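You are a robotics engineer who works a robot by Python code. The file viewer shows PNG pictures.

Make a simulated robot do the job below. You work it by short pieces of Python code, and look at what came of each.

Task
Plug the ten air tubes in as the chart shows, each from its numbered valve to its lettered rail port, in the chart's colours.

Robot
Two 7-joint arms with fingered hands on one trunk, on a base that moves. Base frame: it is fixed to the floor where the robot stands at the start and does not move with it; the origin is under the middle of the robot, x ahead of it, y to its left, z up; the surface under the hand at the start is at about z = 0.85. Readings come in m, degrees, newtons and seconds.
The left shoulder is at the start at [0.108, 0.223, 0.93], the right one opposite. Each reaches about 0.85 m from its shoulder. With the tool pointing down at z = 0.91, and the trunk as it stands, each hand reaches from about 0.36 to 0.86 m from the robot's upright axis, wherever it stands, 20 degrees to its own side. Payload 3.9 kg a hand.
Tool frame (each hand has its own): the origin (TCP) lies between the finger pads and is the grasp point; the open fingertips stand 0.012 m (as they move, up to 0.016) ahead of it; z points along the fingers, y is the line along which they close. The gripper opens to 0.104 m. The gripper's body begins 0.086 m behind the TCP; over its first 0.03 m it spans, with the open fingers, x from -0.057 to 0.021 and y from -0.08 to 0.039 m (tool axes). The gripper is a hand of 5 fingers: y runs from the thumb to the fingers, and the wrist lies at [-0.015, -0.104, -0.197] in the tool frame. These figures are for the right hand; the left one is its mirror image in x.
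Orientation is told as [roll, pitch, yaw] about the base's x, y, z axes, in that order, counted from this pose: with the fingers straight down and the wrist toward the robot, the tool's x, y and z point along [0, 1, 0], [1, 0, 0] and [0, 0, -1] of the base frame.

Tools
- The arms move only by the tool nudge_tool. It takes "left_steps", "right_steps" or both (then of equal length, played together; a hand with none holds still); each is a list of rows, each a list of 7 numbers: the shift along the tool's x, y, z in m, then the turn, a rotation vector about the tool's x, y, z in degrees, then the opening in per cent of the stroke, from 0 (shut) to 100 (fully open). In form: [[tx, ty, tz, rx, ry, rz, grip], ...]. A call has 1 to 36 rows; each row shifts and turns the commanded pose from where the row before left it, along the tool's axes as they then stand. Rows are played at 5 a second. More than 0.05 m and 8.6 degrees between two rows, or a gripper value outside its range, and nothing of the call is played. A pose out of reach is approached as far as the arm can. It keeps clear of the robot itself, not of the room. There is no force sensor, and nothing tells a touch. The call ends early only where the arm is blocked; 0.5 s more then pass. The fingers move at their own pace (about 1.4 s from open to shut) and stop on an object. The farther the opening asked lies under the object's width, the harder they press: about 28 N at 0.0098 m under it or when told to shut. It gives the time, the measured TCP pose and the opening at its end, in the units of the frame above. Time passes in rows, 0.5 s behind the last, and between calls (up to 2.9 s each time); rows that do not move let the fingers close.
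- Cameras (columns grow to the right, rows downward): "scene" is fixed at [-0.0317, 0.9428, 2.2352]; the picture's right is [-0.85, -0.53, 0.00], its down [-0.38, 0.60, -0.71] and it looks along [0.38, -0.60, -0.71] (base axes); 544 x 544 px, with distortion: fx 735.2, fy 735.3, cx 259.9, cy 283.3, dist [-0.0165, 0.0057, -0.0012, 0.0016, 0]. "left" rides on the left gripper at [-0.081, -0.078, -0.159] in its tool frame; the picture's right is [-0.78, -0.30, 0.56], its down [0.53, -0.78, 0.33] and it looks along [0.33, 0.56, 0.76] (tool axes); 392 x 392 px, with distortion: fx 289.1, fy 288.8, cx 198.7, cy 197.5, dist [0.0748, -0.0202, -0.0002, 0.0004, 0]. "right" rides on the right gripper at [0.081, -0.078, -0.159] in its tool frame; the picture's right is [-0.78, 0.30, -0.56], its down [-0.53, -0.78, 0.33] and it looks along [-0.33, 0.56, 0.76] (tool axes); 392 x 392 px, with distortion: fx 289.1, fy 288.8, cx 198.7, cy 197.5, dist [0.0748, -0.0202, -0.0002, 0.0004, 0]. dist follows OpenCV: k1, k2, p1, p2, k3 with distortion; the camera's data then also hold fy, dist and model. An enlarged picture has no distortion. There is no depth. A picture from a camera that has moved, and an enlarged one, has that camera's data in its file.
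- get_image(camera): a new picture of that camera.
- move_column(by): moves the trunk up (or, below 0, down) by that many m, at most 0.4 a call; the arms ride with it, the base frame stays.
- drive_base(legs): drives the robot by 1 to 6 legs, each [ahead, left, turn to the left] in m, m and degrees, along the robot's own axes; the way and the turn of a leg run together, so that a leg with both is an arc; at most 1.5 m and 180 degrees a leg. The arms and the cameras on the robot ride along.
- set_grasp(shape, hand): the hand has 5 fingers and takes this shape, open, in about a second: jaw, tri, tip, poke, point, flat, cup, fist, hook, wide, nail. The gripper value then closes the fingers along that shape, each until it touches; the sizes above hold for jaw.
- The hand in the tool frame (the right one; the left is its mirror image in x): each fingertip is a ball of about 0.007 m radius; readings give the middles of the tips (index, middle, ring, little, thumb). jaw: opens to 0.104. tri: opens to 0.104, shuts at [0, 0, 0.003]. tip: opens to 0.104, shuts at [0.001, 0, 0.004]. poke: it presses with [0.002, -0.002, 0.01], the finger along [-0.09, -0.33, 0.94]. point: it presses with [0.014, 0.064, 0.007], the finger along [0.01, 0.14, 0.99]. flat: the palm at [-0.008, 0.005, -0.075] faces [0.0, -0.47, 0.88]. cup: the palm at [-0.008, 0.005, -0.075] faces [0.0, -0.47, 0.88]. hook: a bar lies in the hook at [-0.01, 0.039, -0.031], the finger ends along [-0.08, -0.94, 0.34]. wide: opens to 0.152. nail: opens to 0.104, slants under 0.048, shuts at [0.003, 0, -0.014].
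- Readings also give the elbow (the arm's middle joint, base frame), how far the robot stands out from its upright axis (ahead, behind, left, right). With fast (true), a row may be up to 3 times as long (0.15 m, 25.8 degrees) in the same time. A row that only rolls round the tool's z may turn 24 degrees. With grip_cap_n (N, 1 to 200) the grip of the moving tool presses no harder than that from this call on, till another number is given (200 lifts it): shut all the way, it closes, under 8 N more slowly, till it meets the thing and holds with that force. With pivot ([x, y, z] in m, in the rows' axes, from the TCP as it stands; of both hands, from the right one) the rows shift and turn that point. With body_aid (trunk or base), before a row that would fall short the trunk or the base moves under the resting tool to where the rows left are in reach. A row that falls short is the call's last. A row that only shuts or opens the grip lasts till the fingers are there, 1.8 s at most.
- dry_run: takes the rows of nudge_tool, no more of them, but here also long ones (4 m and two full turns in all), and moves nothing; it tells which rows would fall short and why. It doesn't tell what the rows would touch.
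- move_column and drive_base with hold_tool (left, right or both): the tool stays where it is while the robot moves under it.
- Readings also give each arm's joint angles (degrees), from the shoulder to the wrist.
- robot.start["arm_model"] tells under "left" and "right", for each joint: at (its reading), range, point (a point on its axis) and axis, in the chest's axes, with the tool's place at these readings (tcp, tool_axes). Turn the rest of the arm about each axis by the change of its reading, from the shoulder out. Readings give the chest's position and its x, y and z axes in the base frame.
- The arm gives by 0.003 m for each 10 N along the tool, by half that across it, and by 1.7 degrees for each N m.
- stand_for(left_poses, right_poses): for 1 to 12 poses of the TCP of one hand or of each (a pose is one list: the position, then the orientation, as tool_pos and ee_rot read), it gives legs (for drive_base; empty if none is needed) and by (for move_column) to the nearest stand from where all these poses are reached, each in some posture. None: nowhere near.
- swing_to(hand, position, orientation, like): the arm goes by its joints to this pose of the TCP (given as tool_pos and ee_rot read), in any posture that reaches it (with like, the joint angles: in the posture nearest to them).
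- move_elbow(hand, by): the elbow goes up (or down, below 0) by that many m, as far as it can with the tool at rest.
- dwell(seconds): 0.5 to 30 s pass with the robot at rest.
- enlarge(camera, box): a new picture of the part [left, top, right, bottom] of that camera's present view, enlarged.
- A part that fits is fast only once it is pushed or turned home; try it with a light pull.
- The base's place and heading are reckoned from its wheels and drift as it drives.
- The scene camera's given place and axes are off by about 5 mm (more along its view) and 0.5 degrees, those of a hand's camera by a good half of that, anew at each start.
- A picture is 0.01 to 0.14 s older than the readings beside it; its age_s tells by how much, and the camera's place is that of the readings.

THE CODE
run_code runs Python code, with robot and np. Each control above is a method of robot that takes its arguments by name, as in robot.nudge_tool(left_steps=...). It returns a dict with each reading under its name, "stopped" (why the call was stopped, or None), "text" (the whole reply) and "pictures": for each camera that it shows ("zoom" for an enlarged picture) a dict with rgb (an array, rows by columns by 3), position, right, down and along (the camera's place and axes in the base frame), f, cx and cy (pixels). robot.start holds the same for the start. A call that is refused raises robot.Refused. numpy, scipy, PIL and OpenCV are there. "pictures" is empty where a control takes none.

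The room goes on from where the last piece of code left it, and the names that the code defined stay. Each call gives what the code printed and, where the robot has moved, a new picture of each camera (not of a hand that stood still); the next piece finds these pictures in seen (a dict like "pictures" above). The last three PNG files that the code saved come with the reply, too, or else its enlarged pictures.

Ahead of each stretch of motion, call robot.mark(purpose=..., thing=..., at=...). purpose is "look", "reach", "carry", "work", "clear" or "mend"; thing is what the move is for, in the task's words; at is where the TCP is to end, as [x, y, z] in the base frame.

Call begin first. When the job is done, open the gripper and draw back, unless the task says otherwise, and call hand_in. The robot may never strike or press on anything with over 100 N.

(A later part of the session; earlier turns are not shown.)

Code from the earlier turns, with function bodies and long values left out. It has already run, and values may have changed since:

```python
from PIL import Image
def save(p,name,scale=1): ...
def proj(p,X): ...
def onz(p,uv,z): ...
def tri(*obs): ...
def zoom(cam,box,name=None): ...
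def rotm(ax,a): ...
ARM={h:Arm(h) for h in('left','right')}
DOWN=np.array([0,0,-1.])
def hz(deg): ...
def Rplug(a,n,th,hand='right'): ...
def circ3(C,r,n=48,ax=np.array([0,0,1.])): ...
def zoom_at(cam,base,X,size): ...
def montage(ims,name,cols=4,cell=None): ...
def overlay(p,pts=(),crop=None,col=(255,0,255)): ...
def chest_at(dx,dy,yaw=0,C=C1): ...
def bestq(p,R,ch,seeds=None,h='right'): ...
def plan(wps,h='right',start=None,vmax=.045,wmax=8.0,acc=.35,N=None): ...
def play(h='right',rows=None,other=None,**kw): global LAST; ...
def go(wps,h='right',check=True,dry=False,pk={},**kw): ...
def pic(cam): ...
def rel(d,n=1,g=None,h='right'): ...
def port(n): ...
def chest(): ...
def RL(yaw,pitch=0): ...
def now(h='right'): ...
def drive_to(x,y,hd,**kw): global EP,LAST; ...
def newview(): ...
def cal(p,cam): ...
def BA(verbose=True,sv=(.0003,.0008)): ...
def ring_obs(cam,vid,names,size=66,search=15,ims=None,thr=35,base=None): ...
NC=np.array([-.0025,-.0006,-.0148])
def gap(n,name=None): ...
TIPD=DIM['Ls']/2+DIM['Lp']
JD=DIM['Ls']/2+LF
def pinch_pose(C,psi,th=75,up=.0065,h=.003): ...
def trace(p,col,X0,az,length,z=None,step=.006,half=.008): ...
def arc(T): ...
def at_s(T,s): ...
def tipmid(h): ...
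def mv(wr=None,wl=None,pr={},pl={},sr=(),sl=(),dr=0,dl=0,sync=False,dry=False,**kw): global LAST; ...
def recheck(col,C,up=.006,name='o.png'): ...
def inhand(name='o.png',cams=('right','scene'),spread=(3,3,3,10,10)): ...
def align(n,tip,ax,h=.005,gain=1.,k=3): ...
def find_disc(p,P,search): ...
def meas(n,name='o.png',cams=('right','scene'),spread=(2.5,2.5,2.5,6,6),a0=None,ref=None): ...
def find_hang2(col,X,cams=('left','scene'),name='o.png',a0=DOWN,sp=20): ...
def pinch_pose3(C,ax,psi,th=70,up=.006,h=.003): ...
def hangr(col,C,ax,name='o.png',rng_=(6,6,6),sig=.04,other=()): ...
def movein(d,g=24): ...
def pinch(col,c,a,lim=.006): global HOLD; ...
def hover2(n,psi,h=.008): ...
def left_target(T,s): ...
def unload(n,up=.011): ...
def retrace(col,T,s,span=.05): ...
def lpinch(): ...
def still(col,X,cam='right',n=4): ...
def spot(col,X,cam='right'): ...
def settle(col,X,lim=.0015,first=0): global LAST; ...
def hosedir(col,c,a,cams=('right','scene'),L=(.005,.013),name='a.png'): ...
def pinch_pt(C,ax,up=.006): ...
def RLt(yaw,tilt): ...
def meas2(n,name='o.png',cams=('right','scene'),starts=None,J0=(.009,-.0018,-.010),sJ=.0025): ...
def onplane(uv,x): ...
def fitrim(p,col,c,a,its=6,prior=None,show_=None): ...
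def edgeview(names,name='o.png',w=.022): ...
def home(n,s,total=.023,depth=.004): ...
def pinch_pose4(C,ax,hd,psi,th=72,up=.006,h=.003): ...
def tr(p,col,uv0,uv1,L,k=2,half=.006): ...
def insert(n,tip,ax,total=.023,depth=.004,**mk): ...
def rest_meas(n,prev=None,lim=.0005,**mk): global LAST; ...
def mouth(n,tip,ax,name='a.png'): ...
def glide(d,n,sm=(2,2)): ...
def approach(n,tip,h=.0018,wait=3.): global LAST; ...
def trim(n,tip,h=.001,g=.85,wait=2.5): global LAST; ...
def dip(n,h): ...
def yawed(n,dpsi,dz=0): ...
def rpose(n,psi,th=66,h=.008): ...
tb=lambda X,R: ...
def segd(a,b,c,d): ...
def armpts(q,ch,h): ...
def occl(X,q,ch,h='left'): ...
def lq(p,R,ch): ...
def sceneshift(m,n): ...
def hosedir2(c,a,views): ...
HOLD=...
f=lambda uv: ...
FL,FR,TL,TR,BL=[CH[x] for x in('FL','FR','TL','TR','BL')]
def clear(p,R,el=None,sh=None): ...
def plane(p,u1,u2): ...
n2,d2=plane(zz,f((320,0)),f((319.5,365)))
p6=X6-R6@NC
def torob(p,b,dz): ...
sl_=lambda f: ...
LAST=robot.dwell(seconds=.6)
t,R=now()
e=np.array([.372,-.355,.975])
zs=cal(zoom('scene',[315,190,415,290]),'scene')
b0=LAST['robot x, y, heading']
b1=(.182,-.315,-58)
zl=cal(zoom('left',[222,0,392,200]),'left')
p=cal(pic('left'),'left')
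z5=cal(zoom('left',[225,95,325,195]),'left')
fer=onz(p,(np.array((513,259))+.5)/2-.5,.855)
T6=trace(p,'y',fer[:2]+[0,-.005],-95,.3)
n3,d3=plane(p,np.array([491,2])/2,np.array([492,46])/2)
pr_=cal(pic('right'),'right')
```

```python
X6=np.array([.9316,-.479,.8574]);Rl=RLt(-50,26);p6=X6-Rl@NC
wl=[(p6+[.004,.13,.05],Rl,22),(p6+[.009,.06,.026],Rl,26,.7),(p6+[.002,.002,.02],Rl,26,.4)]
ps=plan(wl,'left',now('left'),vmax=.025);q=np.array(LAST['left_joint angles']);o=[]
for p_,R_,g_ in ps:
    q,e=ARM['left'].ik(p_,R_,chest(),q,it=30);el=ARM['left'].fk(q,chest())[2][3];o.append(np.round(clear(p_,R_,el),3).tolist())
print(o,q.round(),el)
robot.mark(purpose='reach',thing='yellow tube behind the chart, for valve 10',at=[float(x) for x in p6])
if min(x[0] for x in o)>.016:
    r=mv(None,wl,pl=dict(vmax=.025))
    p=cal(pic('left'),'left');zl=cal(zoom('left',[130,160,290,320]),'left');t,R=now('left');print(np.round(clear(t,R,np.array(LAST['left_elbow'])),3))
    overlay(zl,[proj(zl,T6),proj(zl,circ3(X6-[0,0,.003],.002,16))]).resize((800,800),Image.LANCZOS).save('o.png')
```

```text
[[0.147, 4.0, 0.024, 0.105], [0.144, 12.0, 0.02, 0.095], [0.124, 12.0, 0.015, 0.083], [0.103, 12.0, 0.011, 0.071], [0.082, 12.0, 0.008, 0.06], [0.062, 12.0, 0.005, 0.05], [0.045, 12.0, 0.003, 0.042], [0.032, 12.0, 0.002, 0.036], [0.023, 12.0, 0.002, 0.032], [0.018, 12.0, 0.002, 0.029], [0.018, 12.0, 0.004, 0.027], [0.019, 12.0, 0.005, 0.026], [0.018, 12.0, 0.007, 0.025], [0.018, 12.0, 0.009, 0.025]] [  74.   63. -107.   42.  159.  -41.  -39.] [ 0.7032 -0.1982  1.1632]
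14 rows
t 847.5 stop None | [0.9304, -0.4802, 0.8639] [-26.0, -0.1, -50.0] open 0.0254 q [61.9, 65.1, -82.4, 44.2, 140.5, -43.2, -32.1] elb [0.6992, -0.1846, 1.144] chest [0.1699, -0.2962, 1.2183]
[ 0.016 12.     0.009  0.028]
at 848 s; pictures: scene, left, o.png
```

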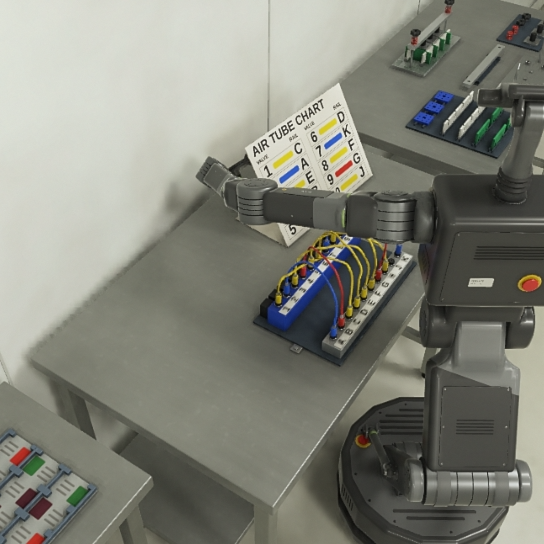

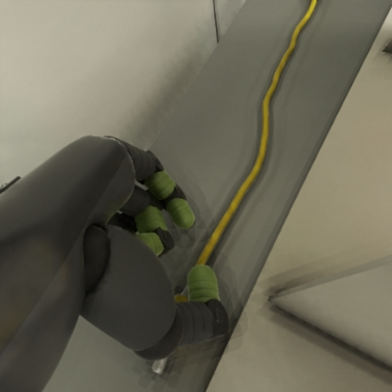

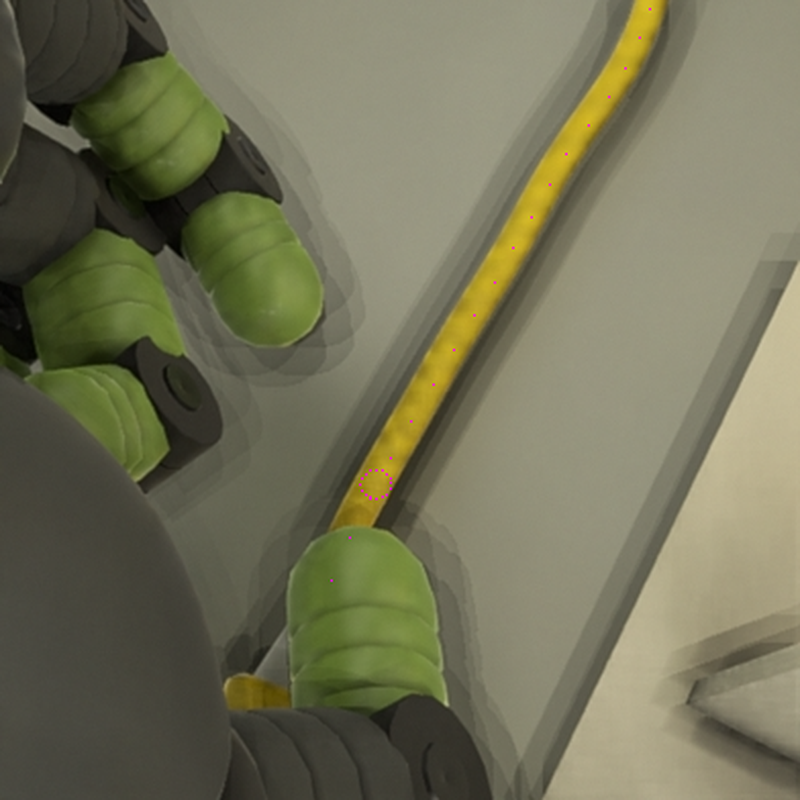

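```python
r=mv(None,[(p6+[0,0,.008],Rl,26,.4),(p6,Rl,26,.15)])
t,R=now('left');print('tip',(t+R@tipmid('left')).round(4))
play('left',rel([0,0,0],1,0,'left'),grip_cap_n=8);f_=LAST['left_fingertips'];print(f_[0],f_[4])
play('left',rel([0,0,.004],1,None,'left')+rel([.004,.004,.012],2,None,'left'));f_=LAST['left_fingertips'];print(f_[0],f_[4])
Image.fromarray(zoom('left',[130,160,290,320])['rgb']).resize((800,800),Image.LANCZOS).save('o.png')
```

```text
2 rows
t 848.4 stop None | [0.9288, -0.4839, 0.8454] [-26.0, -0.4, -50.0] open 0.0261 q [59.1, 62.1, -80.4, 40.2, 142.2, -43.1, -35.2] elb [0.6971, -0.1966, 1.1301] chest [0.1684, -0.2964, 1.2176]
tip [ 0.9317 -0.4801  0.8577]
t 849.2 stop None | [0.927, -0.4829, 0.8432] [-26.0, -0.3, -50.0] open 0.016 q [59.1, 62.2, -80.5, 40.3, 142.1, -43.0, -35.1] elb [0.6975, -0.1951, 1.1343] chest [0.1686, -0.2963, 1.2176]
[-0.0041, 0.0128, -0.0135] [-0.003, -0.0159, -0.0165]
t 851.2 stop None | [0.9322, -0.4805, 0.8566] [-26.0, -0.1, -50.1] open 0.0 q [60.7, 63.6, -80.6, 41.4, 140.5, -44.0, -33.4] elb [0.6947, -0.1901, 1.1357] chest [0.1701, -0.2964, 1.2179]
[-0.0038, 0.0039, -0.0131] [-0.0022, -0.011, -0.0137]
at 851 s; pictures: scene, left, o.png
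```

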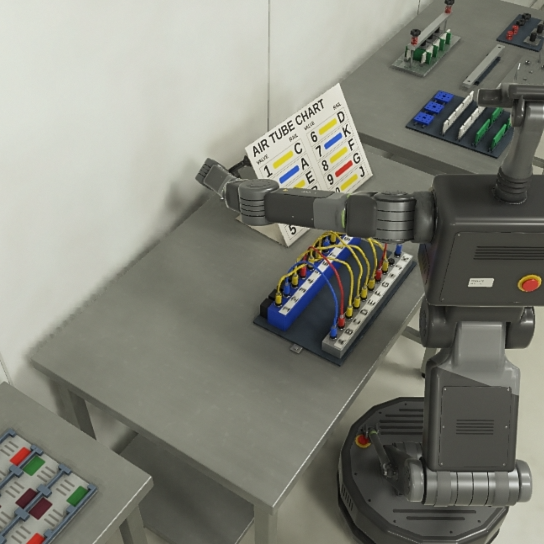

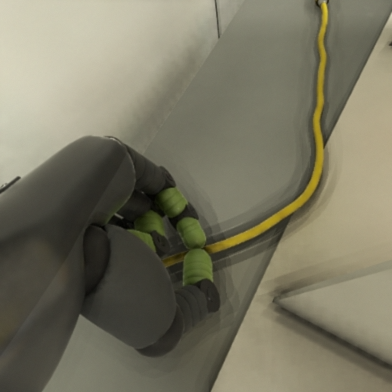

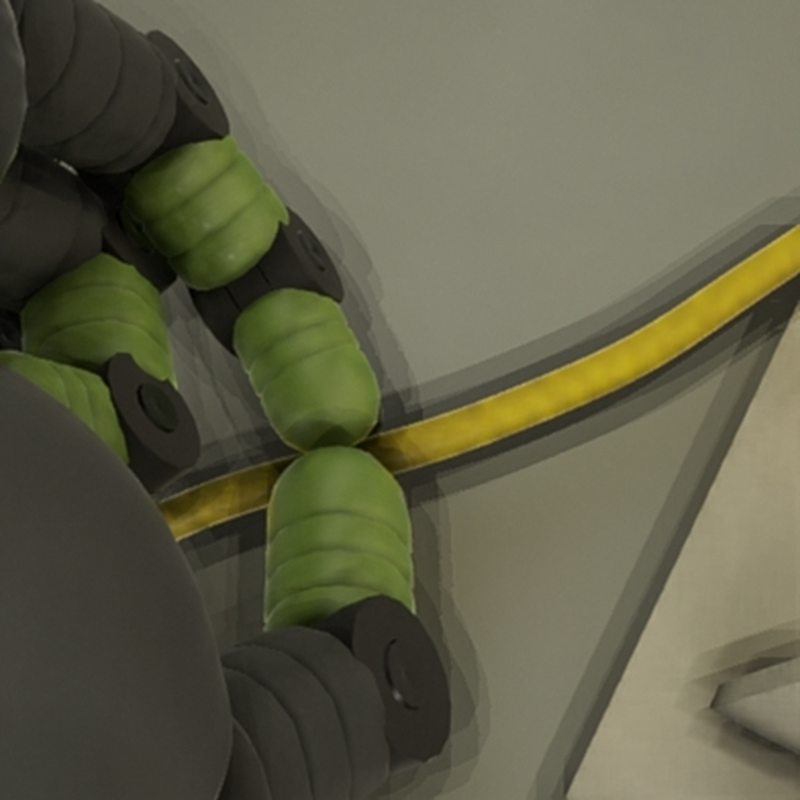

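```python
t,R=now('left')
robot.mark(purpose='carry',thing='yellow tube out from behind the chart',at=[.925,-.30,.875])
r=mv(None,[([.936,-.42,.858],Rl,0),([.934,-.36,.862],RLt(-47,24),0),([.925,-.29,.872],RLt(-35,15),0)],pl=dict(vmax=.022))
save(pic('left'),'o.png',2)
```

```text
11 rows
t 854.5 stop None | [0.927, -0.2897, 0.8721] [-15.0, -0.3, -35.1] open 0.0 q [40.5, 94.4, -76.7, 75.0, 139.5, -21.0, -23.5] elb [0.6598, -0.0469, 1.2269] chest [0.1689, -0.295, 1.2191]
at 855 s; pictures: scene, left, o.png
```

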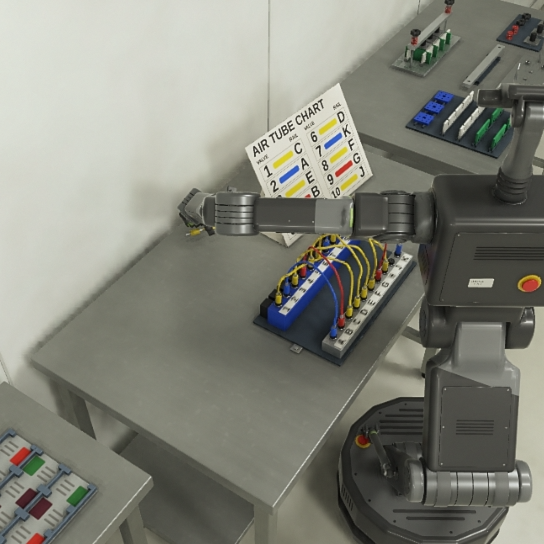

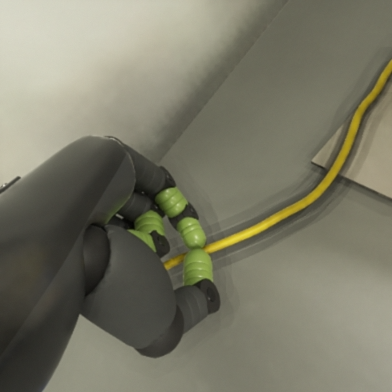

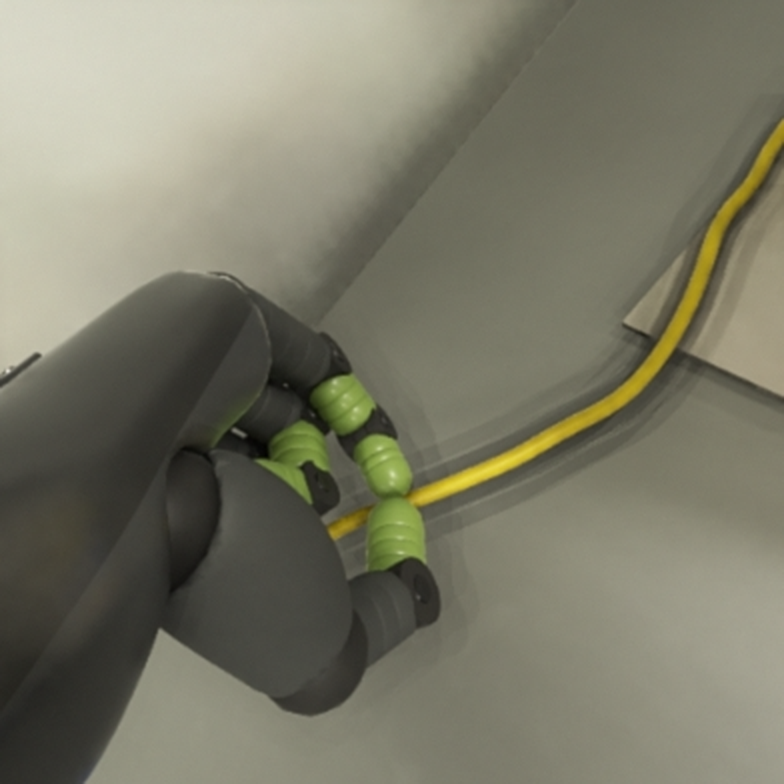

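```python
Re=RL(-3);pe=np.array([.895,.035,.8585])-Re@NC
robot.mark(purpose='carry',thing='yellow tube out from behind the chart',at=[float(x) for x in pe])
r=mv(None,[([.943,-.2,.882],RLt(-14,5),0),([.942,-.09,.882],RL(-5),0),([.915,0.,.868],Re,0),(pe,Re,0,.4)],pl=dict(vmax=.025))
save(pic('left'),'o.png',2)
```

```text
17 rows
t 858.4 stop None | [0.8937, 0.04, 0.8452] [0.1, 0.4, -2.8] open 0.0 q [22.5, 108.1, -105.5, 75.7, 82.7, 16.0, 61.1] elb [0.6323, -0.0223, 1.2927] chest [0.1688, -0.2945, 1.2162]
at 859 s; pictures: scene, left, o.png
```

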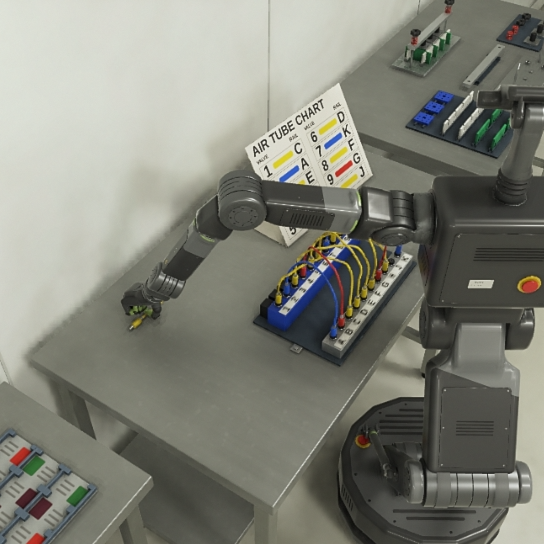

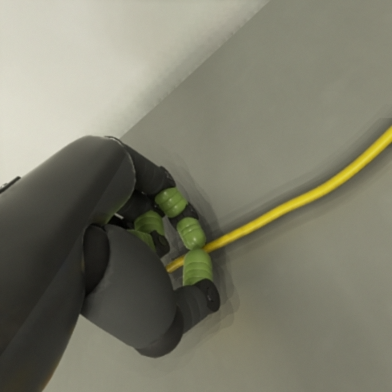

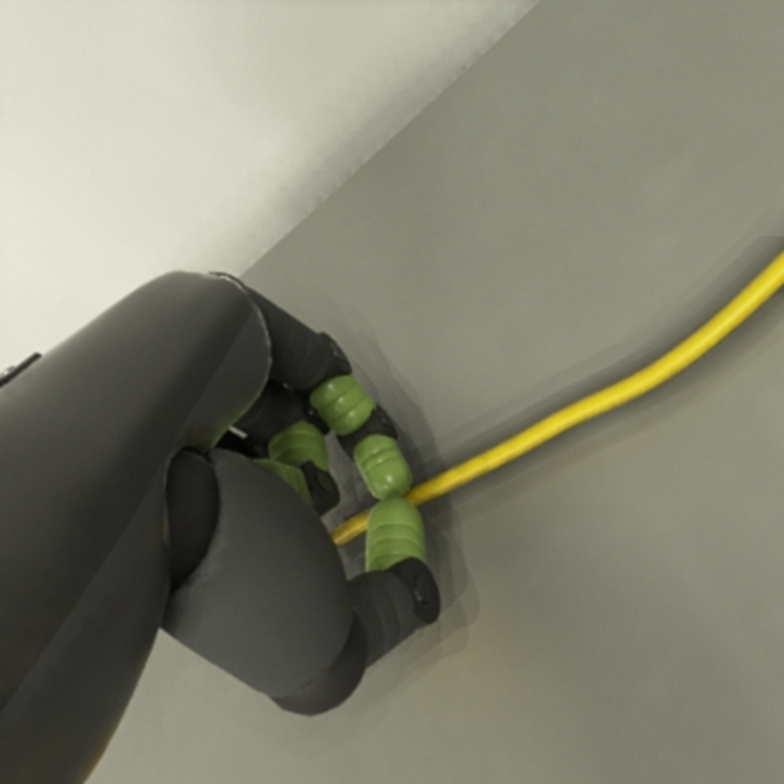

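```python
p=cal(pic('left'),'left');Tn=trace(p,'y',[.895,.015],-90,.12);print(Tn[::3].round(3))
t,R=now('left');Rl=RL(-12);XL=np.array([.915,-.165,.8572]);eL=XL-Rl@NC
robot.mark(purpose='reach',thing='yellow tube for valve 10',at=[float(x) for x in eL])
r=mv(None,[(t+[0,0,.002],R,18,.06),(t+[0,-.005,.035],R,18),(eL+[0,.06,.055],Rl,18),(eL+[0,0,.048],Rl,18)],pl=dict(vmax=.03))
save(pic('left'),'o.png',2)
```

```text
[[ 0.889  0.015  0.853]
 [ 0.887 -0.003  0.853]
 [ 0.885 -0.021  0.853]
 [ 0.883 -0.039  0.853]
 [ 0.884 -0.057  0.853]
 [ 0.888 -0.075  0.853]]
13 rows
t 861.6 stop None | [0.9153, -0.1647, 0.8924] [-0.3, 0.0, -11.9] open 0.0204 q [39.7, 109.5, -83.3, 93.5, 58.7, -19.9, 67.5] elb [0.6234, -0.006, 1.2902] chest [0.1685, -0.2947, 1.2164]
at 862 s; pictures: scene, left, o.png
```

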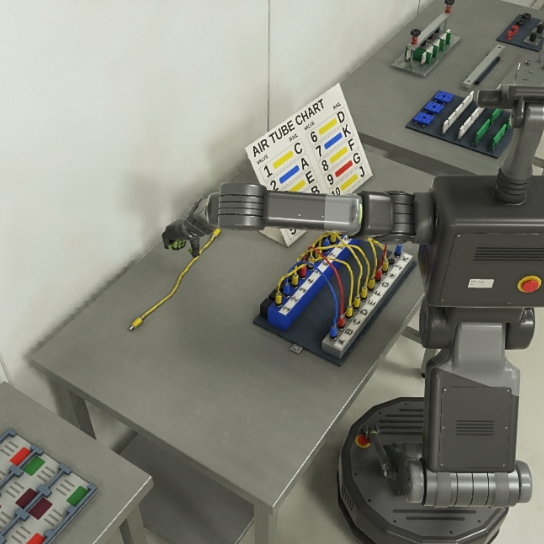

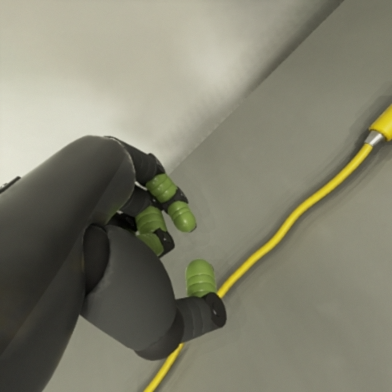

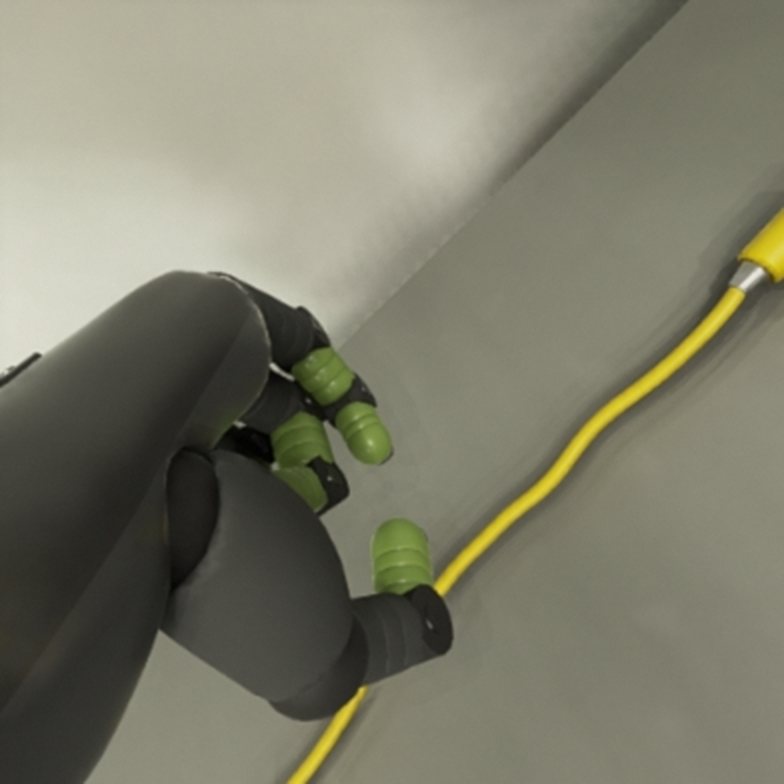

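```python
p=cal(pic('left'),'left');fer=onz(p,(np.array((738,289))+.5)/2-.5,.856);Tn=trace(p,'y',fer[:2]+[0,.004],92,.125);print(fer,Tn[::3].round(4),arc(Tn)[-1])
XL,az=at_s(Tn,.108);XL[2]=.8572;print(XL,az)
Rl=RL(np.clip(az-90,-12,12));eL=XL-Rl@NC
r=mv(None,[(eL+[0,0,.014],Rl,16,.5),(eL,Rl,16,.15)])
lpinch()
```

```text
[ 0.9151 -0.2825  0.856 ] [[ 0.9151 -0.2785  0.853 ]
 [ 0.9124 -0.2606  0.853 ]
 [ 0.9121 -0.2425  0.853 ]
 [ 0.9127 -0.2245  0.853 ]
 [ 0.9093 -0.2066  0.853 ]
 [ 0.9078 -0.1886  0.853 ]
 [ 0.9073 -0.1706  0.853 ]] 0.12067176472557858
[ 0.9073 -0.1713  0.8572] 93.33228829143025
6 rows
t 863.3 stop None | [0.9077, -0.1676, 0.8423] [0.0, -0.5, 3.1] open 0.0166 q [46.1, 102.5, -91.1, 94.1, 39.4, -33.0, 97.7] elb [0.6371, -0.0204, 1.2536] chest [0.1681, -0.2956, 1.2166]
tip z before closing [ 0.9048 -0.1717  0.857 ]
t 864.1 stop None | [0.908, -0.1688, 0.8437] [0.0, -0.5, 3.1] open 0.008 q [46.1, 102.5, -91.1, 94.0, 39.4, -33.1, 97.7] elb [0.6371, -0.0204, 1.2536] chest [0.1683, -0.2955, 1.2166]
[-0.0042, 0.0084, -0.0142] [-0.0034, -0.011, -0.016]
t 865.4 stop None | [0.9077, -0.1696, 0.8695] [0.2, -0.2, 3.1] open 0.0001 q [45.8, 105.6, -87.3, 96.6, 44.5, -35.0, 92.0] elb [0.6313, -0.0118, 1.268] chest [0.1686, -0.2954, 1.2166]
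[-0.0049, 0.0061, -0.0134] [-0.0016, -0.0086, -0.0143]
at 866 s; pictures: scene, left, o.png
```

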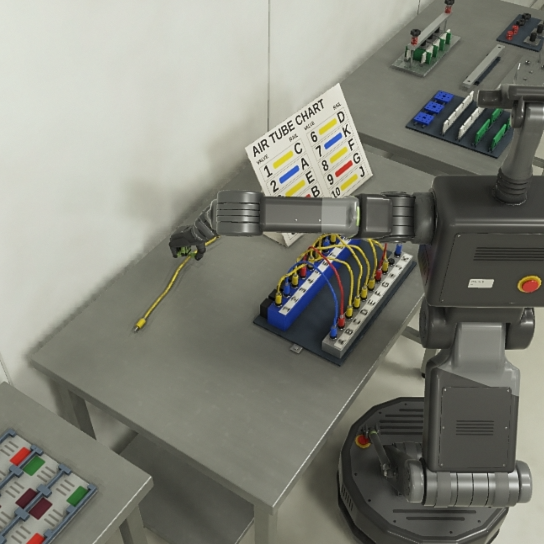

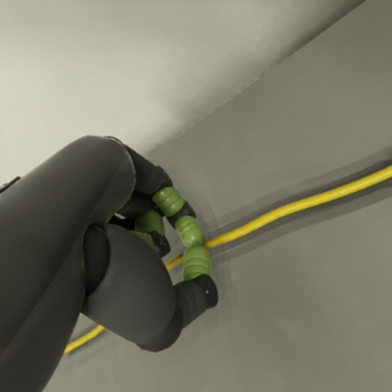

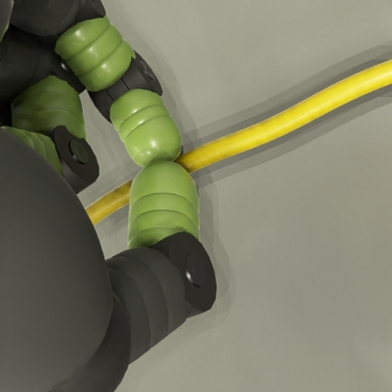

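```python
b2=(.117,-.205,-27.5);b0=LAST['robot x, y, heading'];ok=True
for h_ in('left','right'):
    q=np.array(LAST[h_+'_joint angles']);t,R=now(h_)
    for f_ in(.25,.5,.75,1):
        ch=chest_at(*(np.array(b0)+(np.array(b2)-b0)*f_));q,e=ARM[h_].ik(t,R,ch,q,it=40);ok&=e<1e-3
    print(h_,q.round(),e)
ch=chest_at(*b2)
r=bestq(np.array([.518,-.41,1.14]),RLt(-90,22),ch,[[100,34,-85,90,121,-65,-2]],'left');print(r[1].round(),occl(port('10'),r[1],ch))
if ok:
    robot.mark(purpose='carry',thing='yellow tube to valve 10',at=[.548,-.485,1.23])
    drive_to(*b2,hold_tool='both');print(LAST['text'])
```

```text
left [ 69.  30. -69.  39.  43. -54.  49.] 0.00014300902151619243
right [ 18.  97. -57. 128.  24.  22. -39.] 4.9898264965353426e-05
[100.  31. -85.  87. 121. -64.  -2.] [np.float64(0.011), np.float64(0.092), np.float64(0.118)]
None [0.1172, -0.2029, -26.6] epoch 5
t: 870.8
left_tool_pos: [0.9046, -0.1565, 0.8694]
left_ee_rot: [0.5, -0.2, 4.0]
left_opening: 0.0001
left_shape: nail
left_fingertips: [[-0.0049, 0.0061, -0.0134], [0.0082, -0.0017, -0.0589], [0.0251, -0.0052, -0.0649], [0.0366, -0.0058, -0.0701], [-0.0016, -0.0086, -0.0143]]
left_joint angles: [70.8, 31.1, -73.8, 40.1, 46.5, -53.5, 49.9]
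left_elbow: [0.5436, 0.0033, 1.1223]
right_tool_pos: [0.3194, -0.594, 0.9773]
right_ee_rot: [-67.9, 0.1, 80.9]
right_opening: 0.0242
right_shape: nail
right_fingertips: [[0.0031, 0.0189, -0.0147], [-0.0078, -0.0049, -0.0476], [-0.0247, -0.0078, -0.0556], [-0.0358, -0.0083, -0.0611], [0.0041, -0.0189, -0.0144]]
right_joint angles: [24.7, 96.8, -62.2, 127.7, 20.6, 22.5, -35.2]
right_elbow: [-0.1197, -0.702, 1.2396]
trunk travel left (down, up): [-0.331, 0.06]
robot x, y, heading: [0.1172, -0.2029, -26.6]
stands out: [0.733, 0.348, 0.46, 0.619]
chest position: [0.0921, -0.1937, 1.217]
chest axes: [[0.8942, -0.4474, -0.0155], [0.4475, 0.8943, 0.0005], [0.0136, -0.0074, 0.9999]]
at 871 s; pictures: scene, right, left
```

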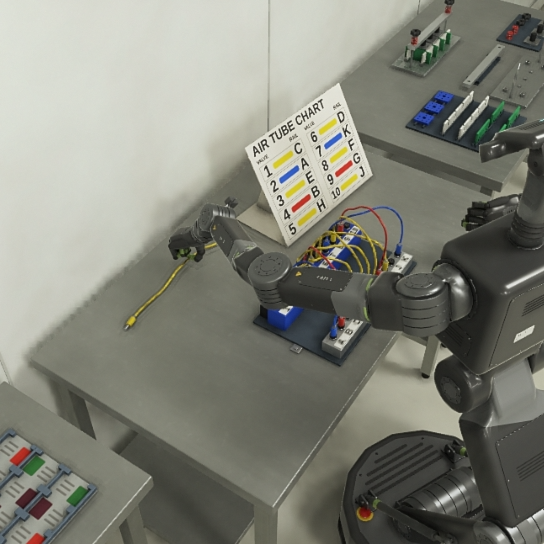

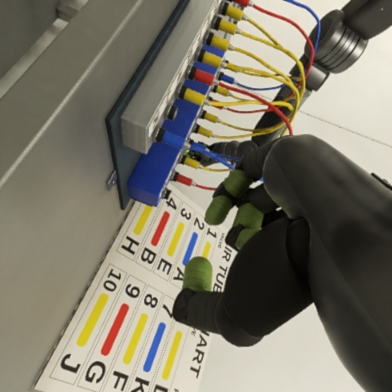

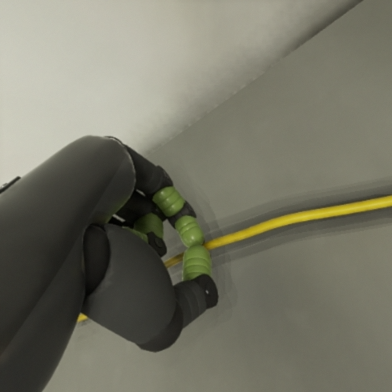

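```python
n='10';col='y';psi=36;vy=port(n)[1]
Cexp=np.array([.617,vy-.032,1.02]);pw,Rw=pinch_pose(Cexp,psi,th=75)[:2];pw=pw-hz(psi)*.06;print(pw)
wl=[([.88,-.155,.97],RL(-10),0),([.80,-.185,1.13],RL(-45),0),([.69,-.28,1.24],RL(-78),0),([.61,-.42,1.24],RL(-90),0),([.548,vy-.03,1.23],RL(-90),0)]
wr=[([.45,-.575,1.02],Rplug(DOWN,hz(20),72),24),(pw,Rw,24)]
r=mv(wr,wl,pl=dict(vmax=.03,acc=1),sl=(5,5,3),pr=dict(vmax=.022,wmax=5),dr=-1)
if r:LAST=robot.dwell(seconds=6.)
```

```text
[ 0.5767 -0.5146  1.0485]
35 rows
t 879.4 stop None | [0.5729, -0.5142, 1.0499] [-75.0, 0.0, 126.0] open 0.0242 q [63.4, 33.7, -56.1, 65.7, -41.4, 78.4, 17.6] elb [0.1792, -0.6756, 1.0961] chest [0.094, -0.1946, 1.2172]
t 879.4 stop None | [0.5482, -0.4827, 1.2307] [-0.1, 0.0, -90.2] open 0.0001 q [100.2, 10.7, -63.1, 70.2, 90.8, -83.0, -1.8] elb [0.5319, -0.1155, 1.2769] chest [0.094, -0.1946, 1.2172]
at 886 s; pictures: scene, right, left
```

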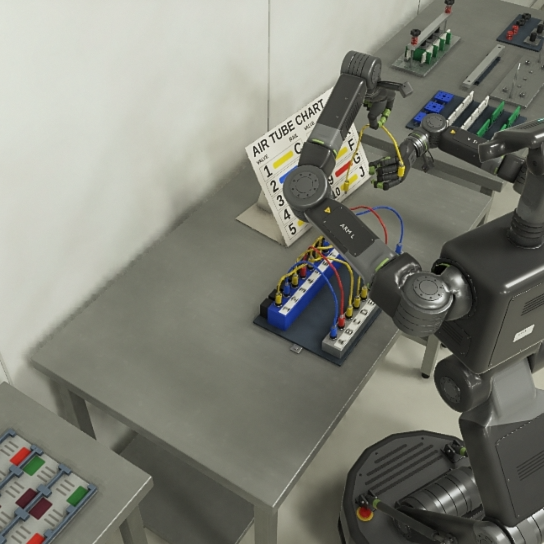

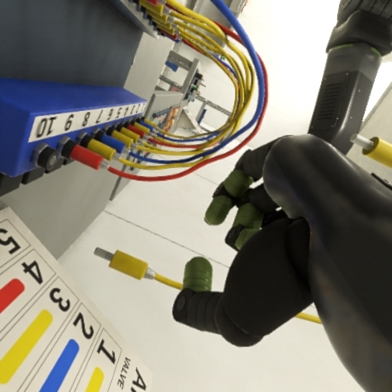

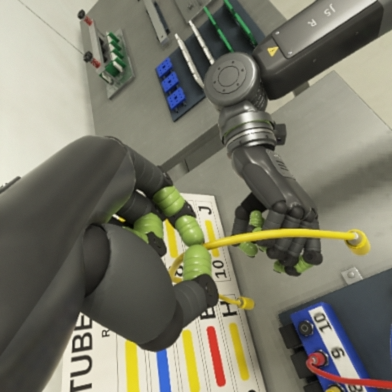

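```python
ims=[];v=newview();print(ring_obs('right',v,['10'],ims=ims,search=70,size=80));print(ring_obs('left',v,['10','J'],ims=ims,search=45));montage(ims,'a.png',4,240);BA()
Xs=tri((cal(pic('right'),'right'),(130,264)),(cal(pic('left'),'left'),(246,303)));print(Xs)
X=settle(col,Xs[0],lim=.002)
c,a,d=hangr(col,X,DOWN,rng_=(10,10,6),sig=.06)
c,a,d=hangr(col,c,a,rng_=(2,2,2),sig=.06,other=('left',))
zs=cal(zoom_at('scene',cal(pic('scene'),'scene'),c+[0,0,.05],60),'scene');overlay(zs,[proj(zs,c+np.outer(np.linspace(0,.1,30),[0,0,1]))]).resize((800,800),Image.LANCZOS).save('b.png')
```

```text
{'10': [13.6, 12.6]}
{'10': [2.1, 10.2]}
he [-1.19  3.2   2.17 -0.08 -0.32  0.01] +- [0.39 0.36 0.4  0.05 0.05 0.04]
hl [-1.01  1.27  8.85  0.02  0.08 -0.27] +- [0.55 0.48 0.49 0.08 0.09 0.07]
sc [-1.52  0.59  5.47 -0.51 -0.62 -0.48]
blk [ 0.5973 -0.1072 -0.9314  0.038   0.1549  0.      0.9248  0.9029] zp 0.8565 ep [-0.0009  0.0028  0.0101] [0.005  0.002  0.0198]
rms 0.36 max 1.4 tips [-0.1  0.1  0.6  0.5 -0.4  0.1 -0.1  0.4 -0.1 -0.5  1.4  0.9] {('left', 8): [0.15, 0.2, -0.19, -0.05, 0.04, 0.0], ('left', 9): [-0.21, 0.22, -0.02, -0.04, -0.03, 0.03], ('right', 8): [0.01, 0.04, 0.0, -0.01, 0.0, -0.0], ('right', 9): [-0.55, -0.55, -0.3, 0.05, -0.06, 0.02]}
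(array([ 0.6207, -0.4949,  1.0165]), [0.0004, 0.0004])
t 889.3 swing mm 0.3 [ 0.6212 -0.4952  1.0159]
plug [ 0.6223 -0.4937  1.0156] [-0.024 -0.02  -1.   ] | in tool [ -6.  -12.7  51.3] theta 76.8 ay -0.0 corr [57.1 27.7 -7.7] [(104, 68)] 0.1
plug [ 0.6221 -0.4939  1.0157] [-0.004  0.006 -1.   ] | in tool [ -5.8 -13.   50.2] theta 75.0 ay 0.01 corr [56.3 26.7 -7.6] [(105, 67), (70, 0)] 0.2
at 889 s; pictures: scene, a.png, o.png, b.png
```

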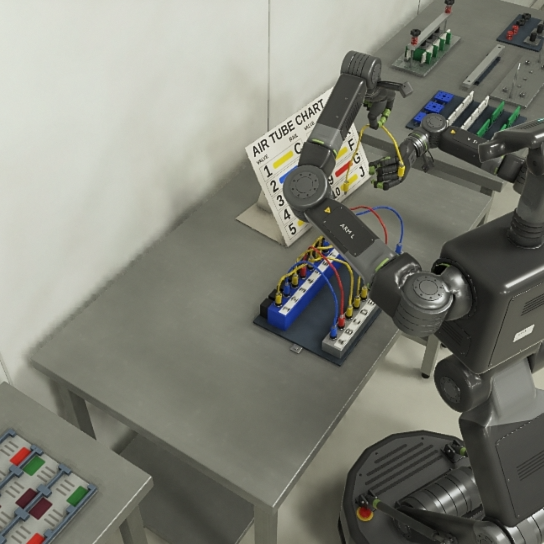

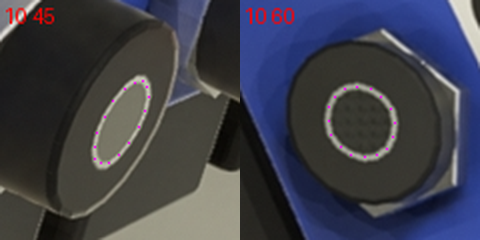

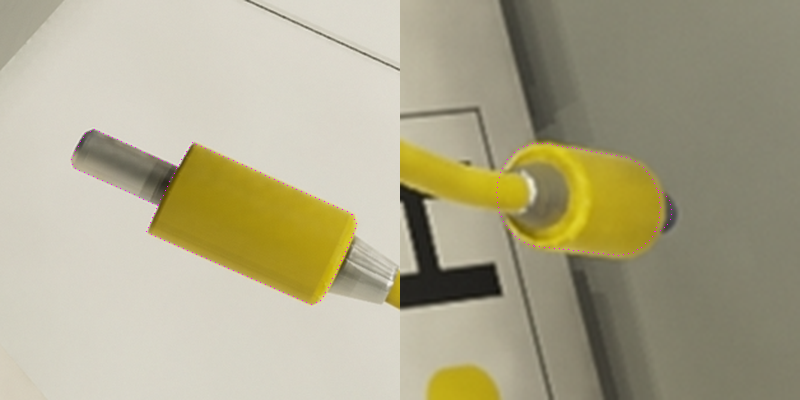

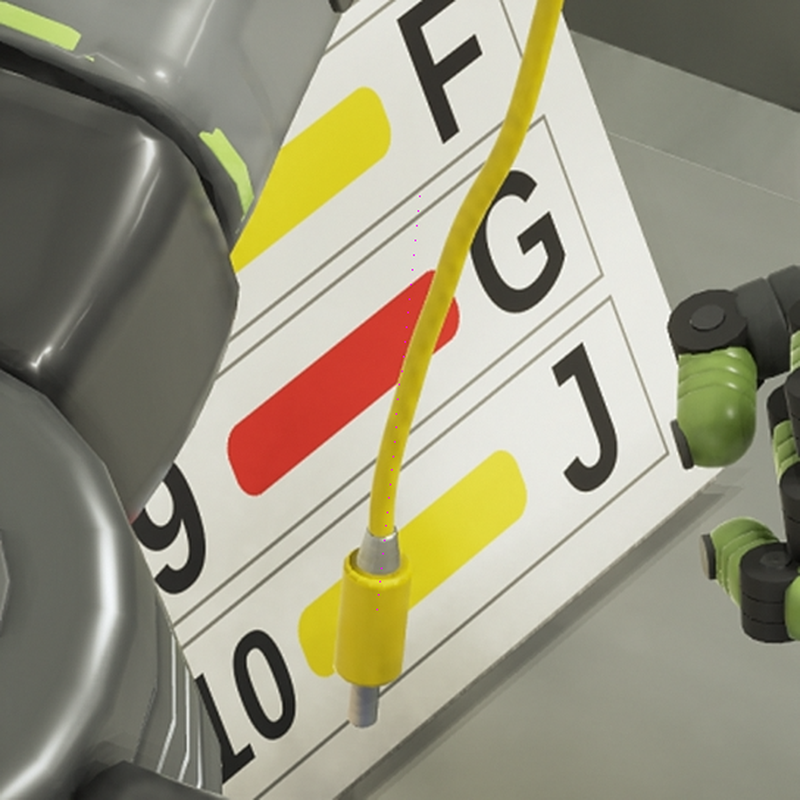

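```python
pp,Rp,n_=pinch_pose3(c,DOWN,36,th=74)
robot.mark(purpose='reach',thing='valve-end plug of the last yellow tube',at=[float(x) for x in pp])
r=go([(pp-n_*.025,Rp,24,.6),(pp,Rp,24,.4)],pk=dict(vmax=.03))
if r: print(pinch(col,c,a,lim=.005))
```

```text
t 890.7 stop None | [0.6299, -0.4873, 1.0419] [-74.3, 0.2, 126.2] open 0.0242 q [68.3, 22.0, -58.3, 50.2, -43.9, 80.2, 14.6] elb [0.2394, -0.6356, 1.1075] chest [0.0944, -0.194, 1.2168]
plug [ 0.6227 -0.4914  1.0127] [-0.019 -0.016 -1.   ] | in tool [ 2.9  0.9 -9.3] theta 75.8 ay -0.0 corr [-0.1  2.9 -0.6] [(104, 61)] 0.33
t 892.7 stop None | [0.6292, -0.4847, 1.0408] [-74.3, 0.2, 126.0] open 0.0001 q [68.1, 22.0, -58.3, 50.7, -44.0, 79.7, 14.8] elb [0.2408, -0.6365, 1.1041] chest [0.0942, -0.1941, 1.2168]
[0.0043, 0.0045, -0.0127] [0.0028, -0.0101, -0.0144]
lean [-1.4 -2.1] a_tool [ 0.971 -0.014  0.24 ] theta 76.1 J [ 8.7 -2.6 -8.3] [(105, 68)] 0.19
True
at 895 s; pictures: scene, right, o.png, a.png
```

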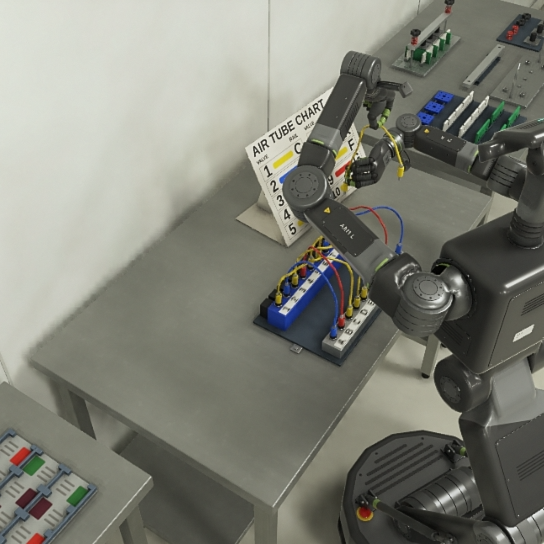

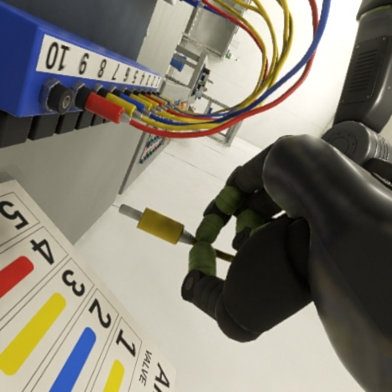

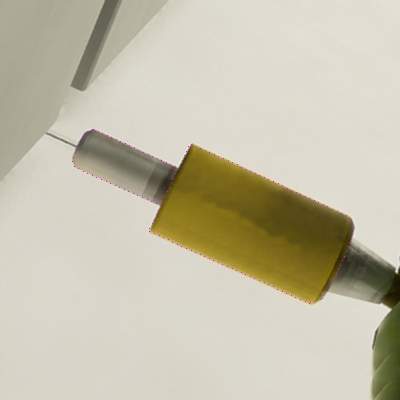

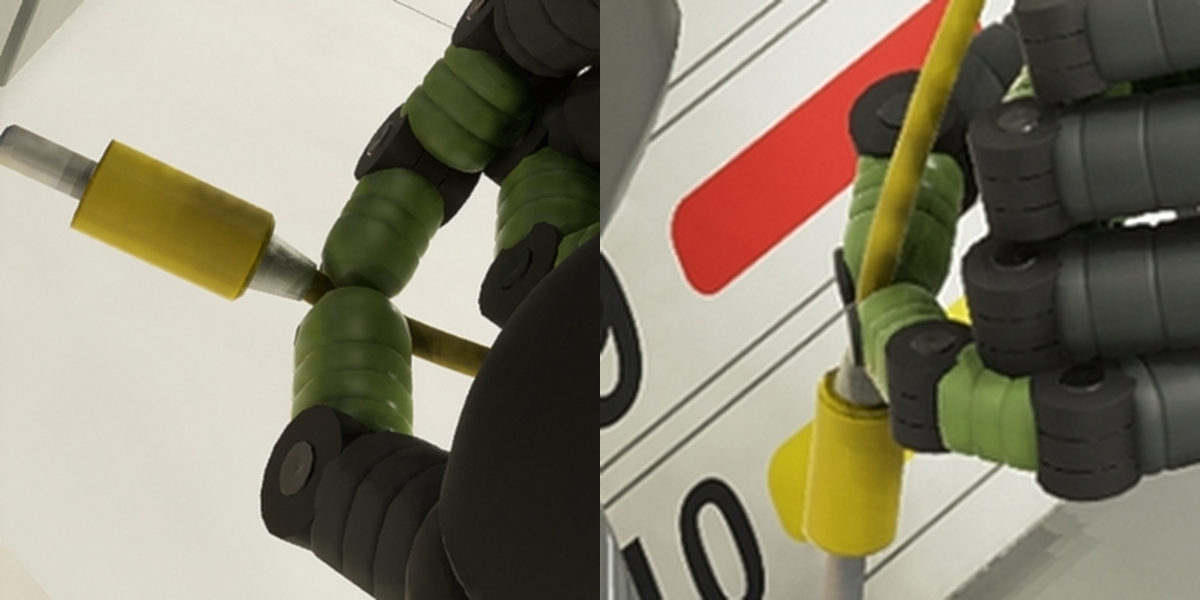

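```python
psi=40;Rh=Rplug(DOWN,hz(psi),73);Jt=HOLD['c']-HOLD['a']*JD;ph=port(n)+[0,0,.008+TIPD+JD]-Rh@Jt;print(ph)
robot.mark(purpose='carry',thing='yellow tube plug to valve 10',at=[float(x) for x in ph])
r=mv([(ph+[.006,-.008,.022],Rh,0,.6),(ph,Rh,0,.3)],[([.51,-.418,1.142],RLt(-90,24),0)],pr=dict(vmax=.02),pl=dict(vmax=.02),sync=True,sr=(3,2),sl=(3,2))
LAST=robot.dwell(seconds=3.)
print(occl(port(n),LAST['left_joint angles'],chest()))
tip,ax,t,R=meas(n,spread=(3,3,3,8,8));mouth(n,tip,ax)
```

```text
[ 0.5965 -0.4439  0.9873]
12 rows
t 898.7 stop None | [0.5966, -0.4422, 0.9879] [-73.4, 0.0, 129.8] open 0.0001 q [60.8, 23.9, -60.0, 60.2, -45.3, 75.8, 13.4] elb [0.2183, -0.6355, 1.0706] chest [0.0941, -0.1939, 1.2168]
t 898.7 stop None | [0.5081, -0.4189, 1.1417] [-23.8, 0.0, -90.1] open 0.0001 q [82.9, 23.4, -59.2, 85.5, 102.2, -79.8, 5.5] elb [0.55, -0.046, 1.1853] chest [0.0941, -0.1939, 1.2168]
[np.float64(0.031), np.float64(0.067), np.float64(0.126)]
tip-port mm [0.7  1.35 8.77] lean deg [-1.4 -1.8] J [ 9.3 -3.7 -7.7] ring shift [([1.0, -0.41], 50), ([0.04, -0.01], 38)] [(104, 66), (45, 29)] 0.47
at 902 s; pictures: scene, right, left, o.png, a.png
```

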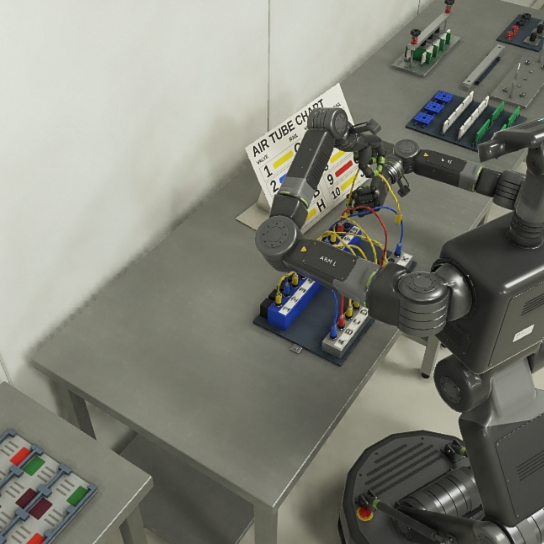

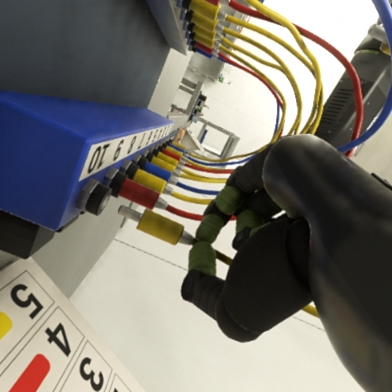

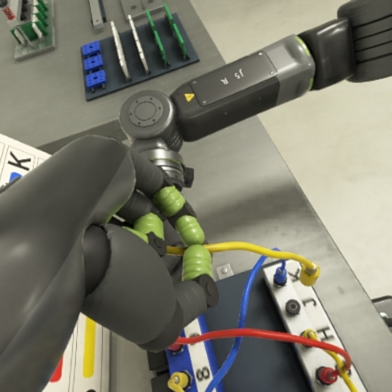

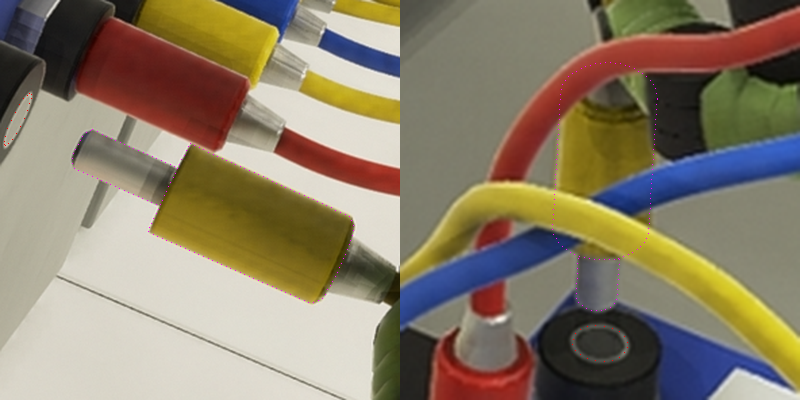

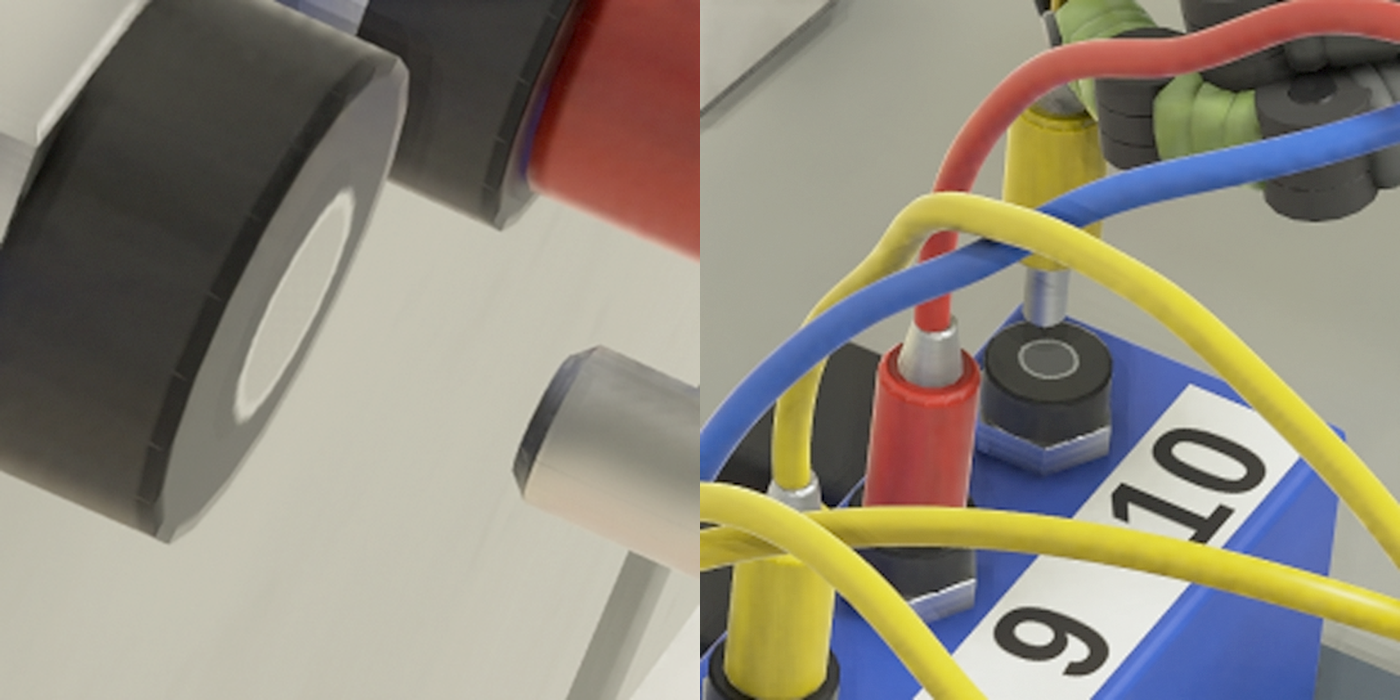

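```python
tip,ax=approach(n,tip,h=.0018,wait=2.5)
```

```text
t 903.1 stop None | [0.5961, -0.4449, 0.9816] [-73.4, -0.1, 129.8] open 0.0001 q [60.3, 23.8, -60.0, 59.7, -45.3, 76.1, 12.5] elb [0.2156, -0.6376, 1.0701] chest [0.0941, -0.1939, 1.2168]
tip-port mm [0.21 1.11 1.12] lean deg [-0.1 -0.2] J [ 7.2 -2.4 -8.4] ring shift [([-2.66, -0.9], 38), ([0.04, -0.01], 24)] [(80, 57), (51, 27)] 0.23
at 908 s; pictures: scene, right, o.png, a.png
```

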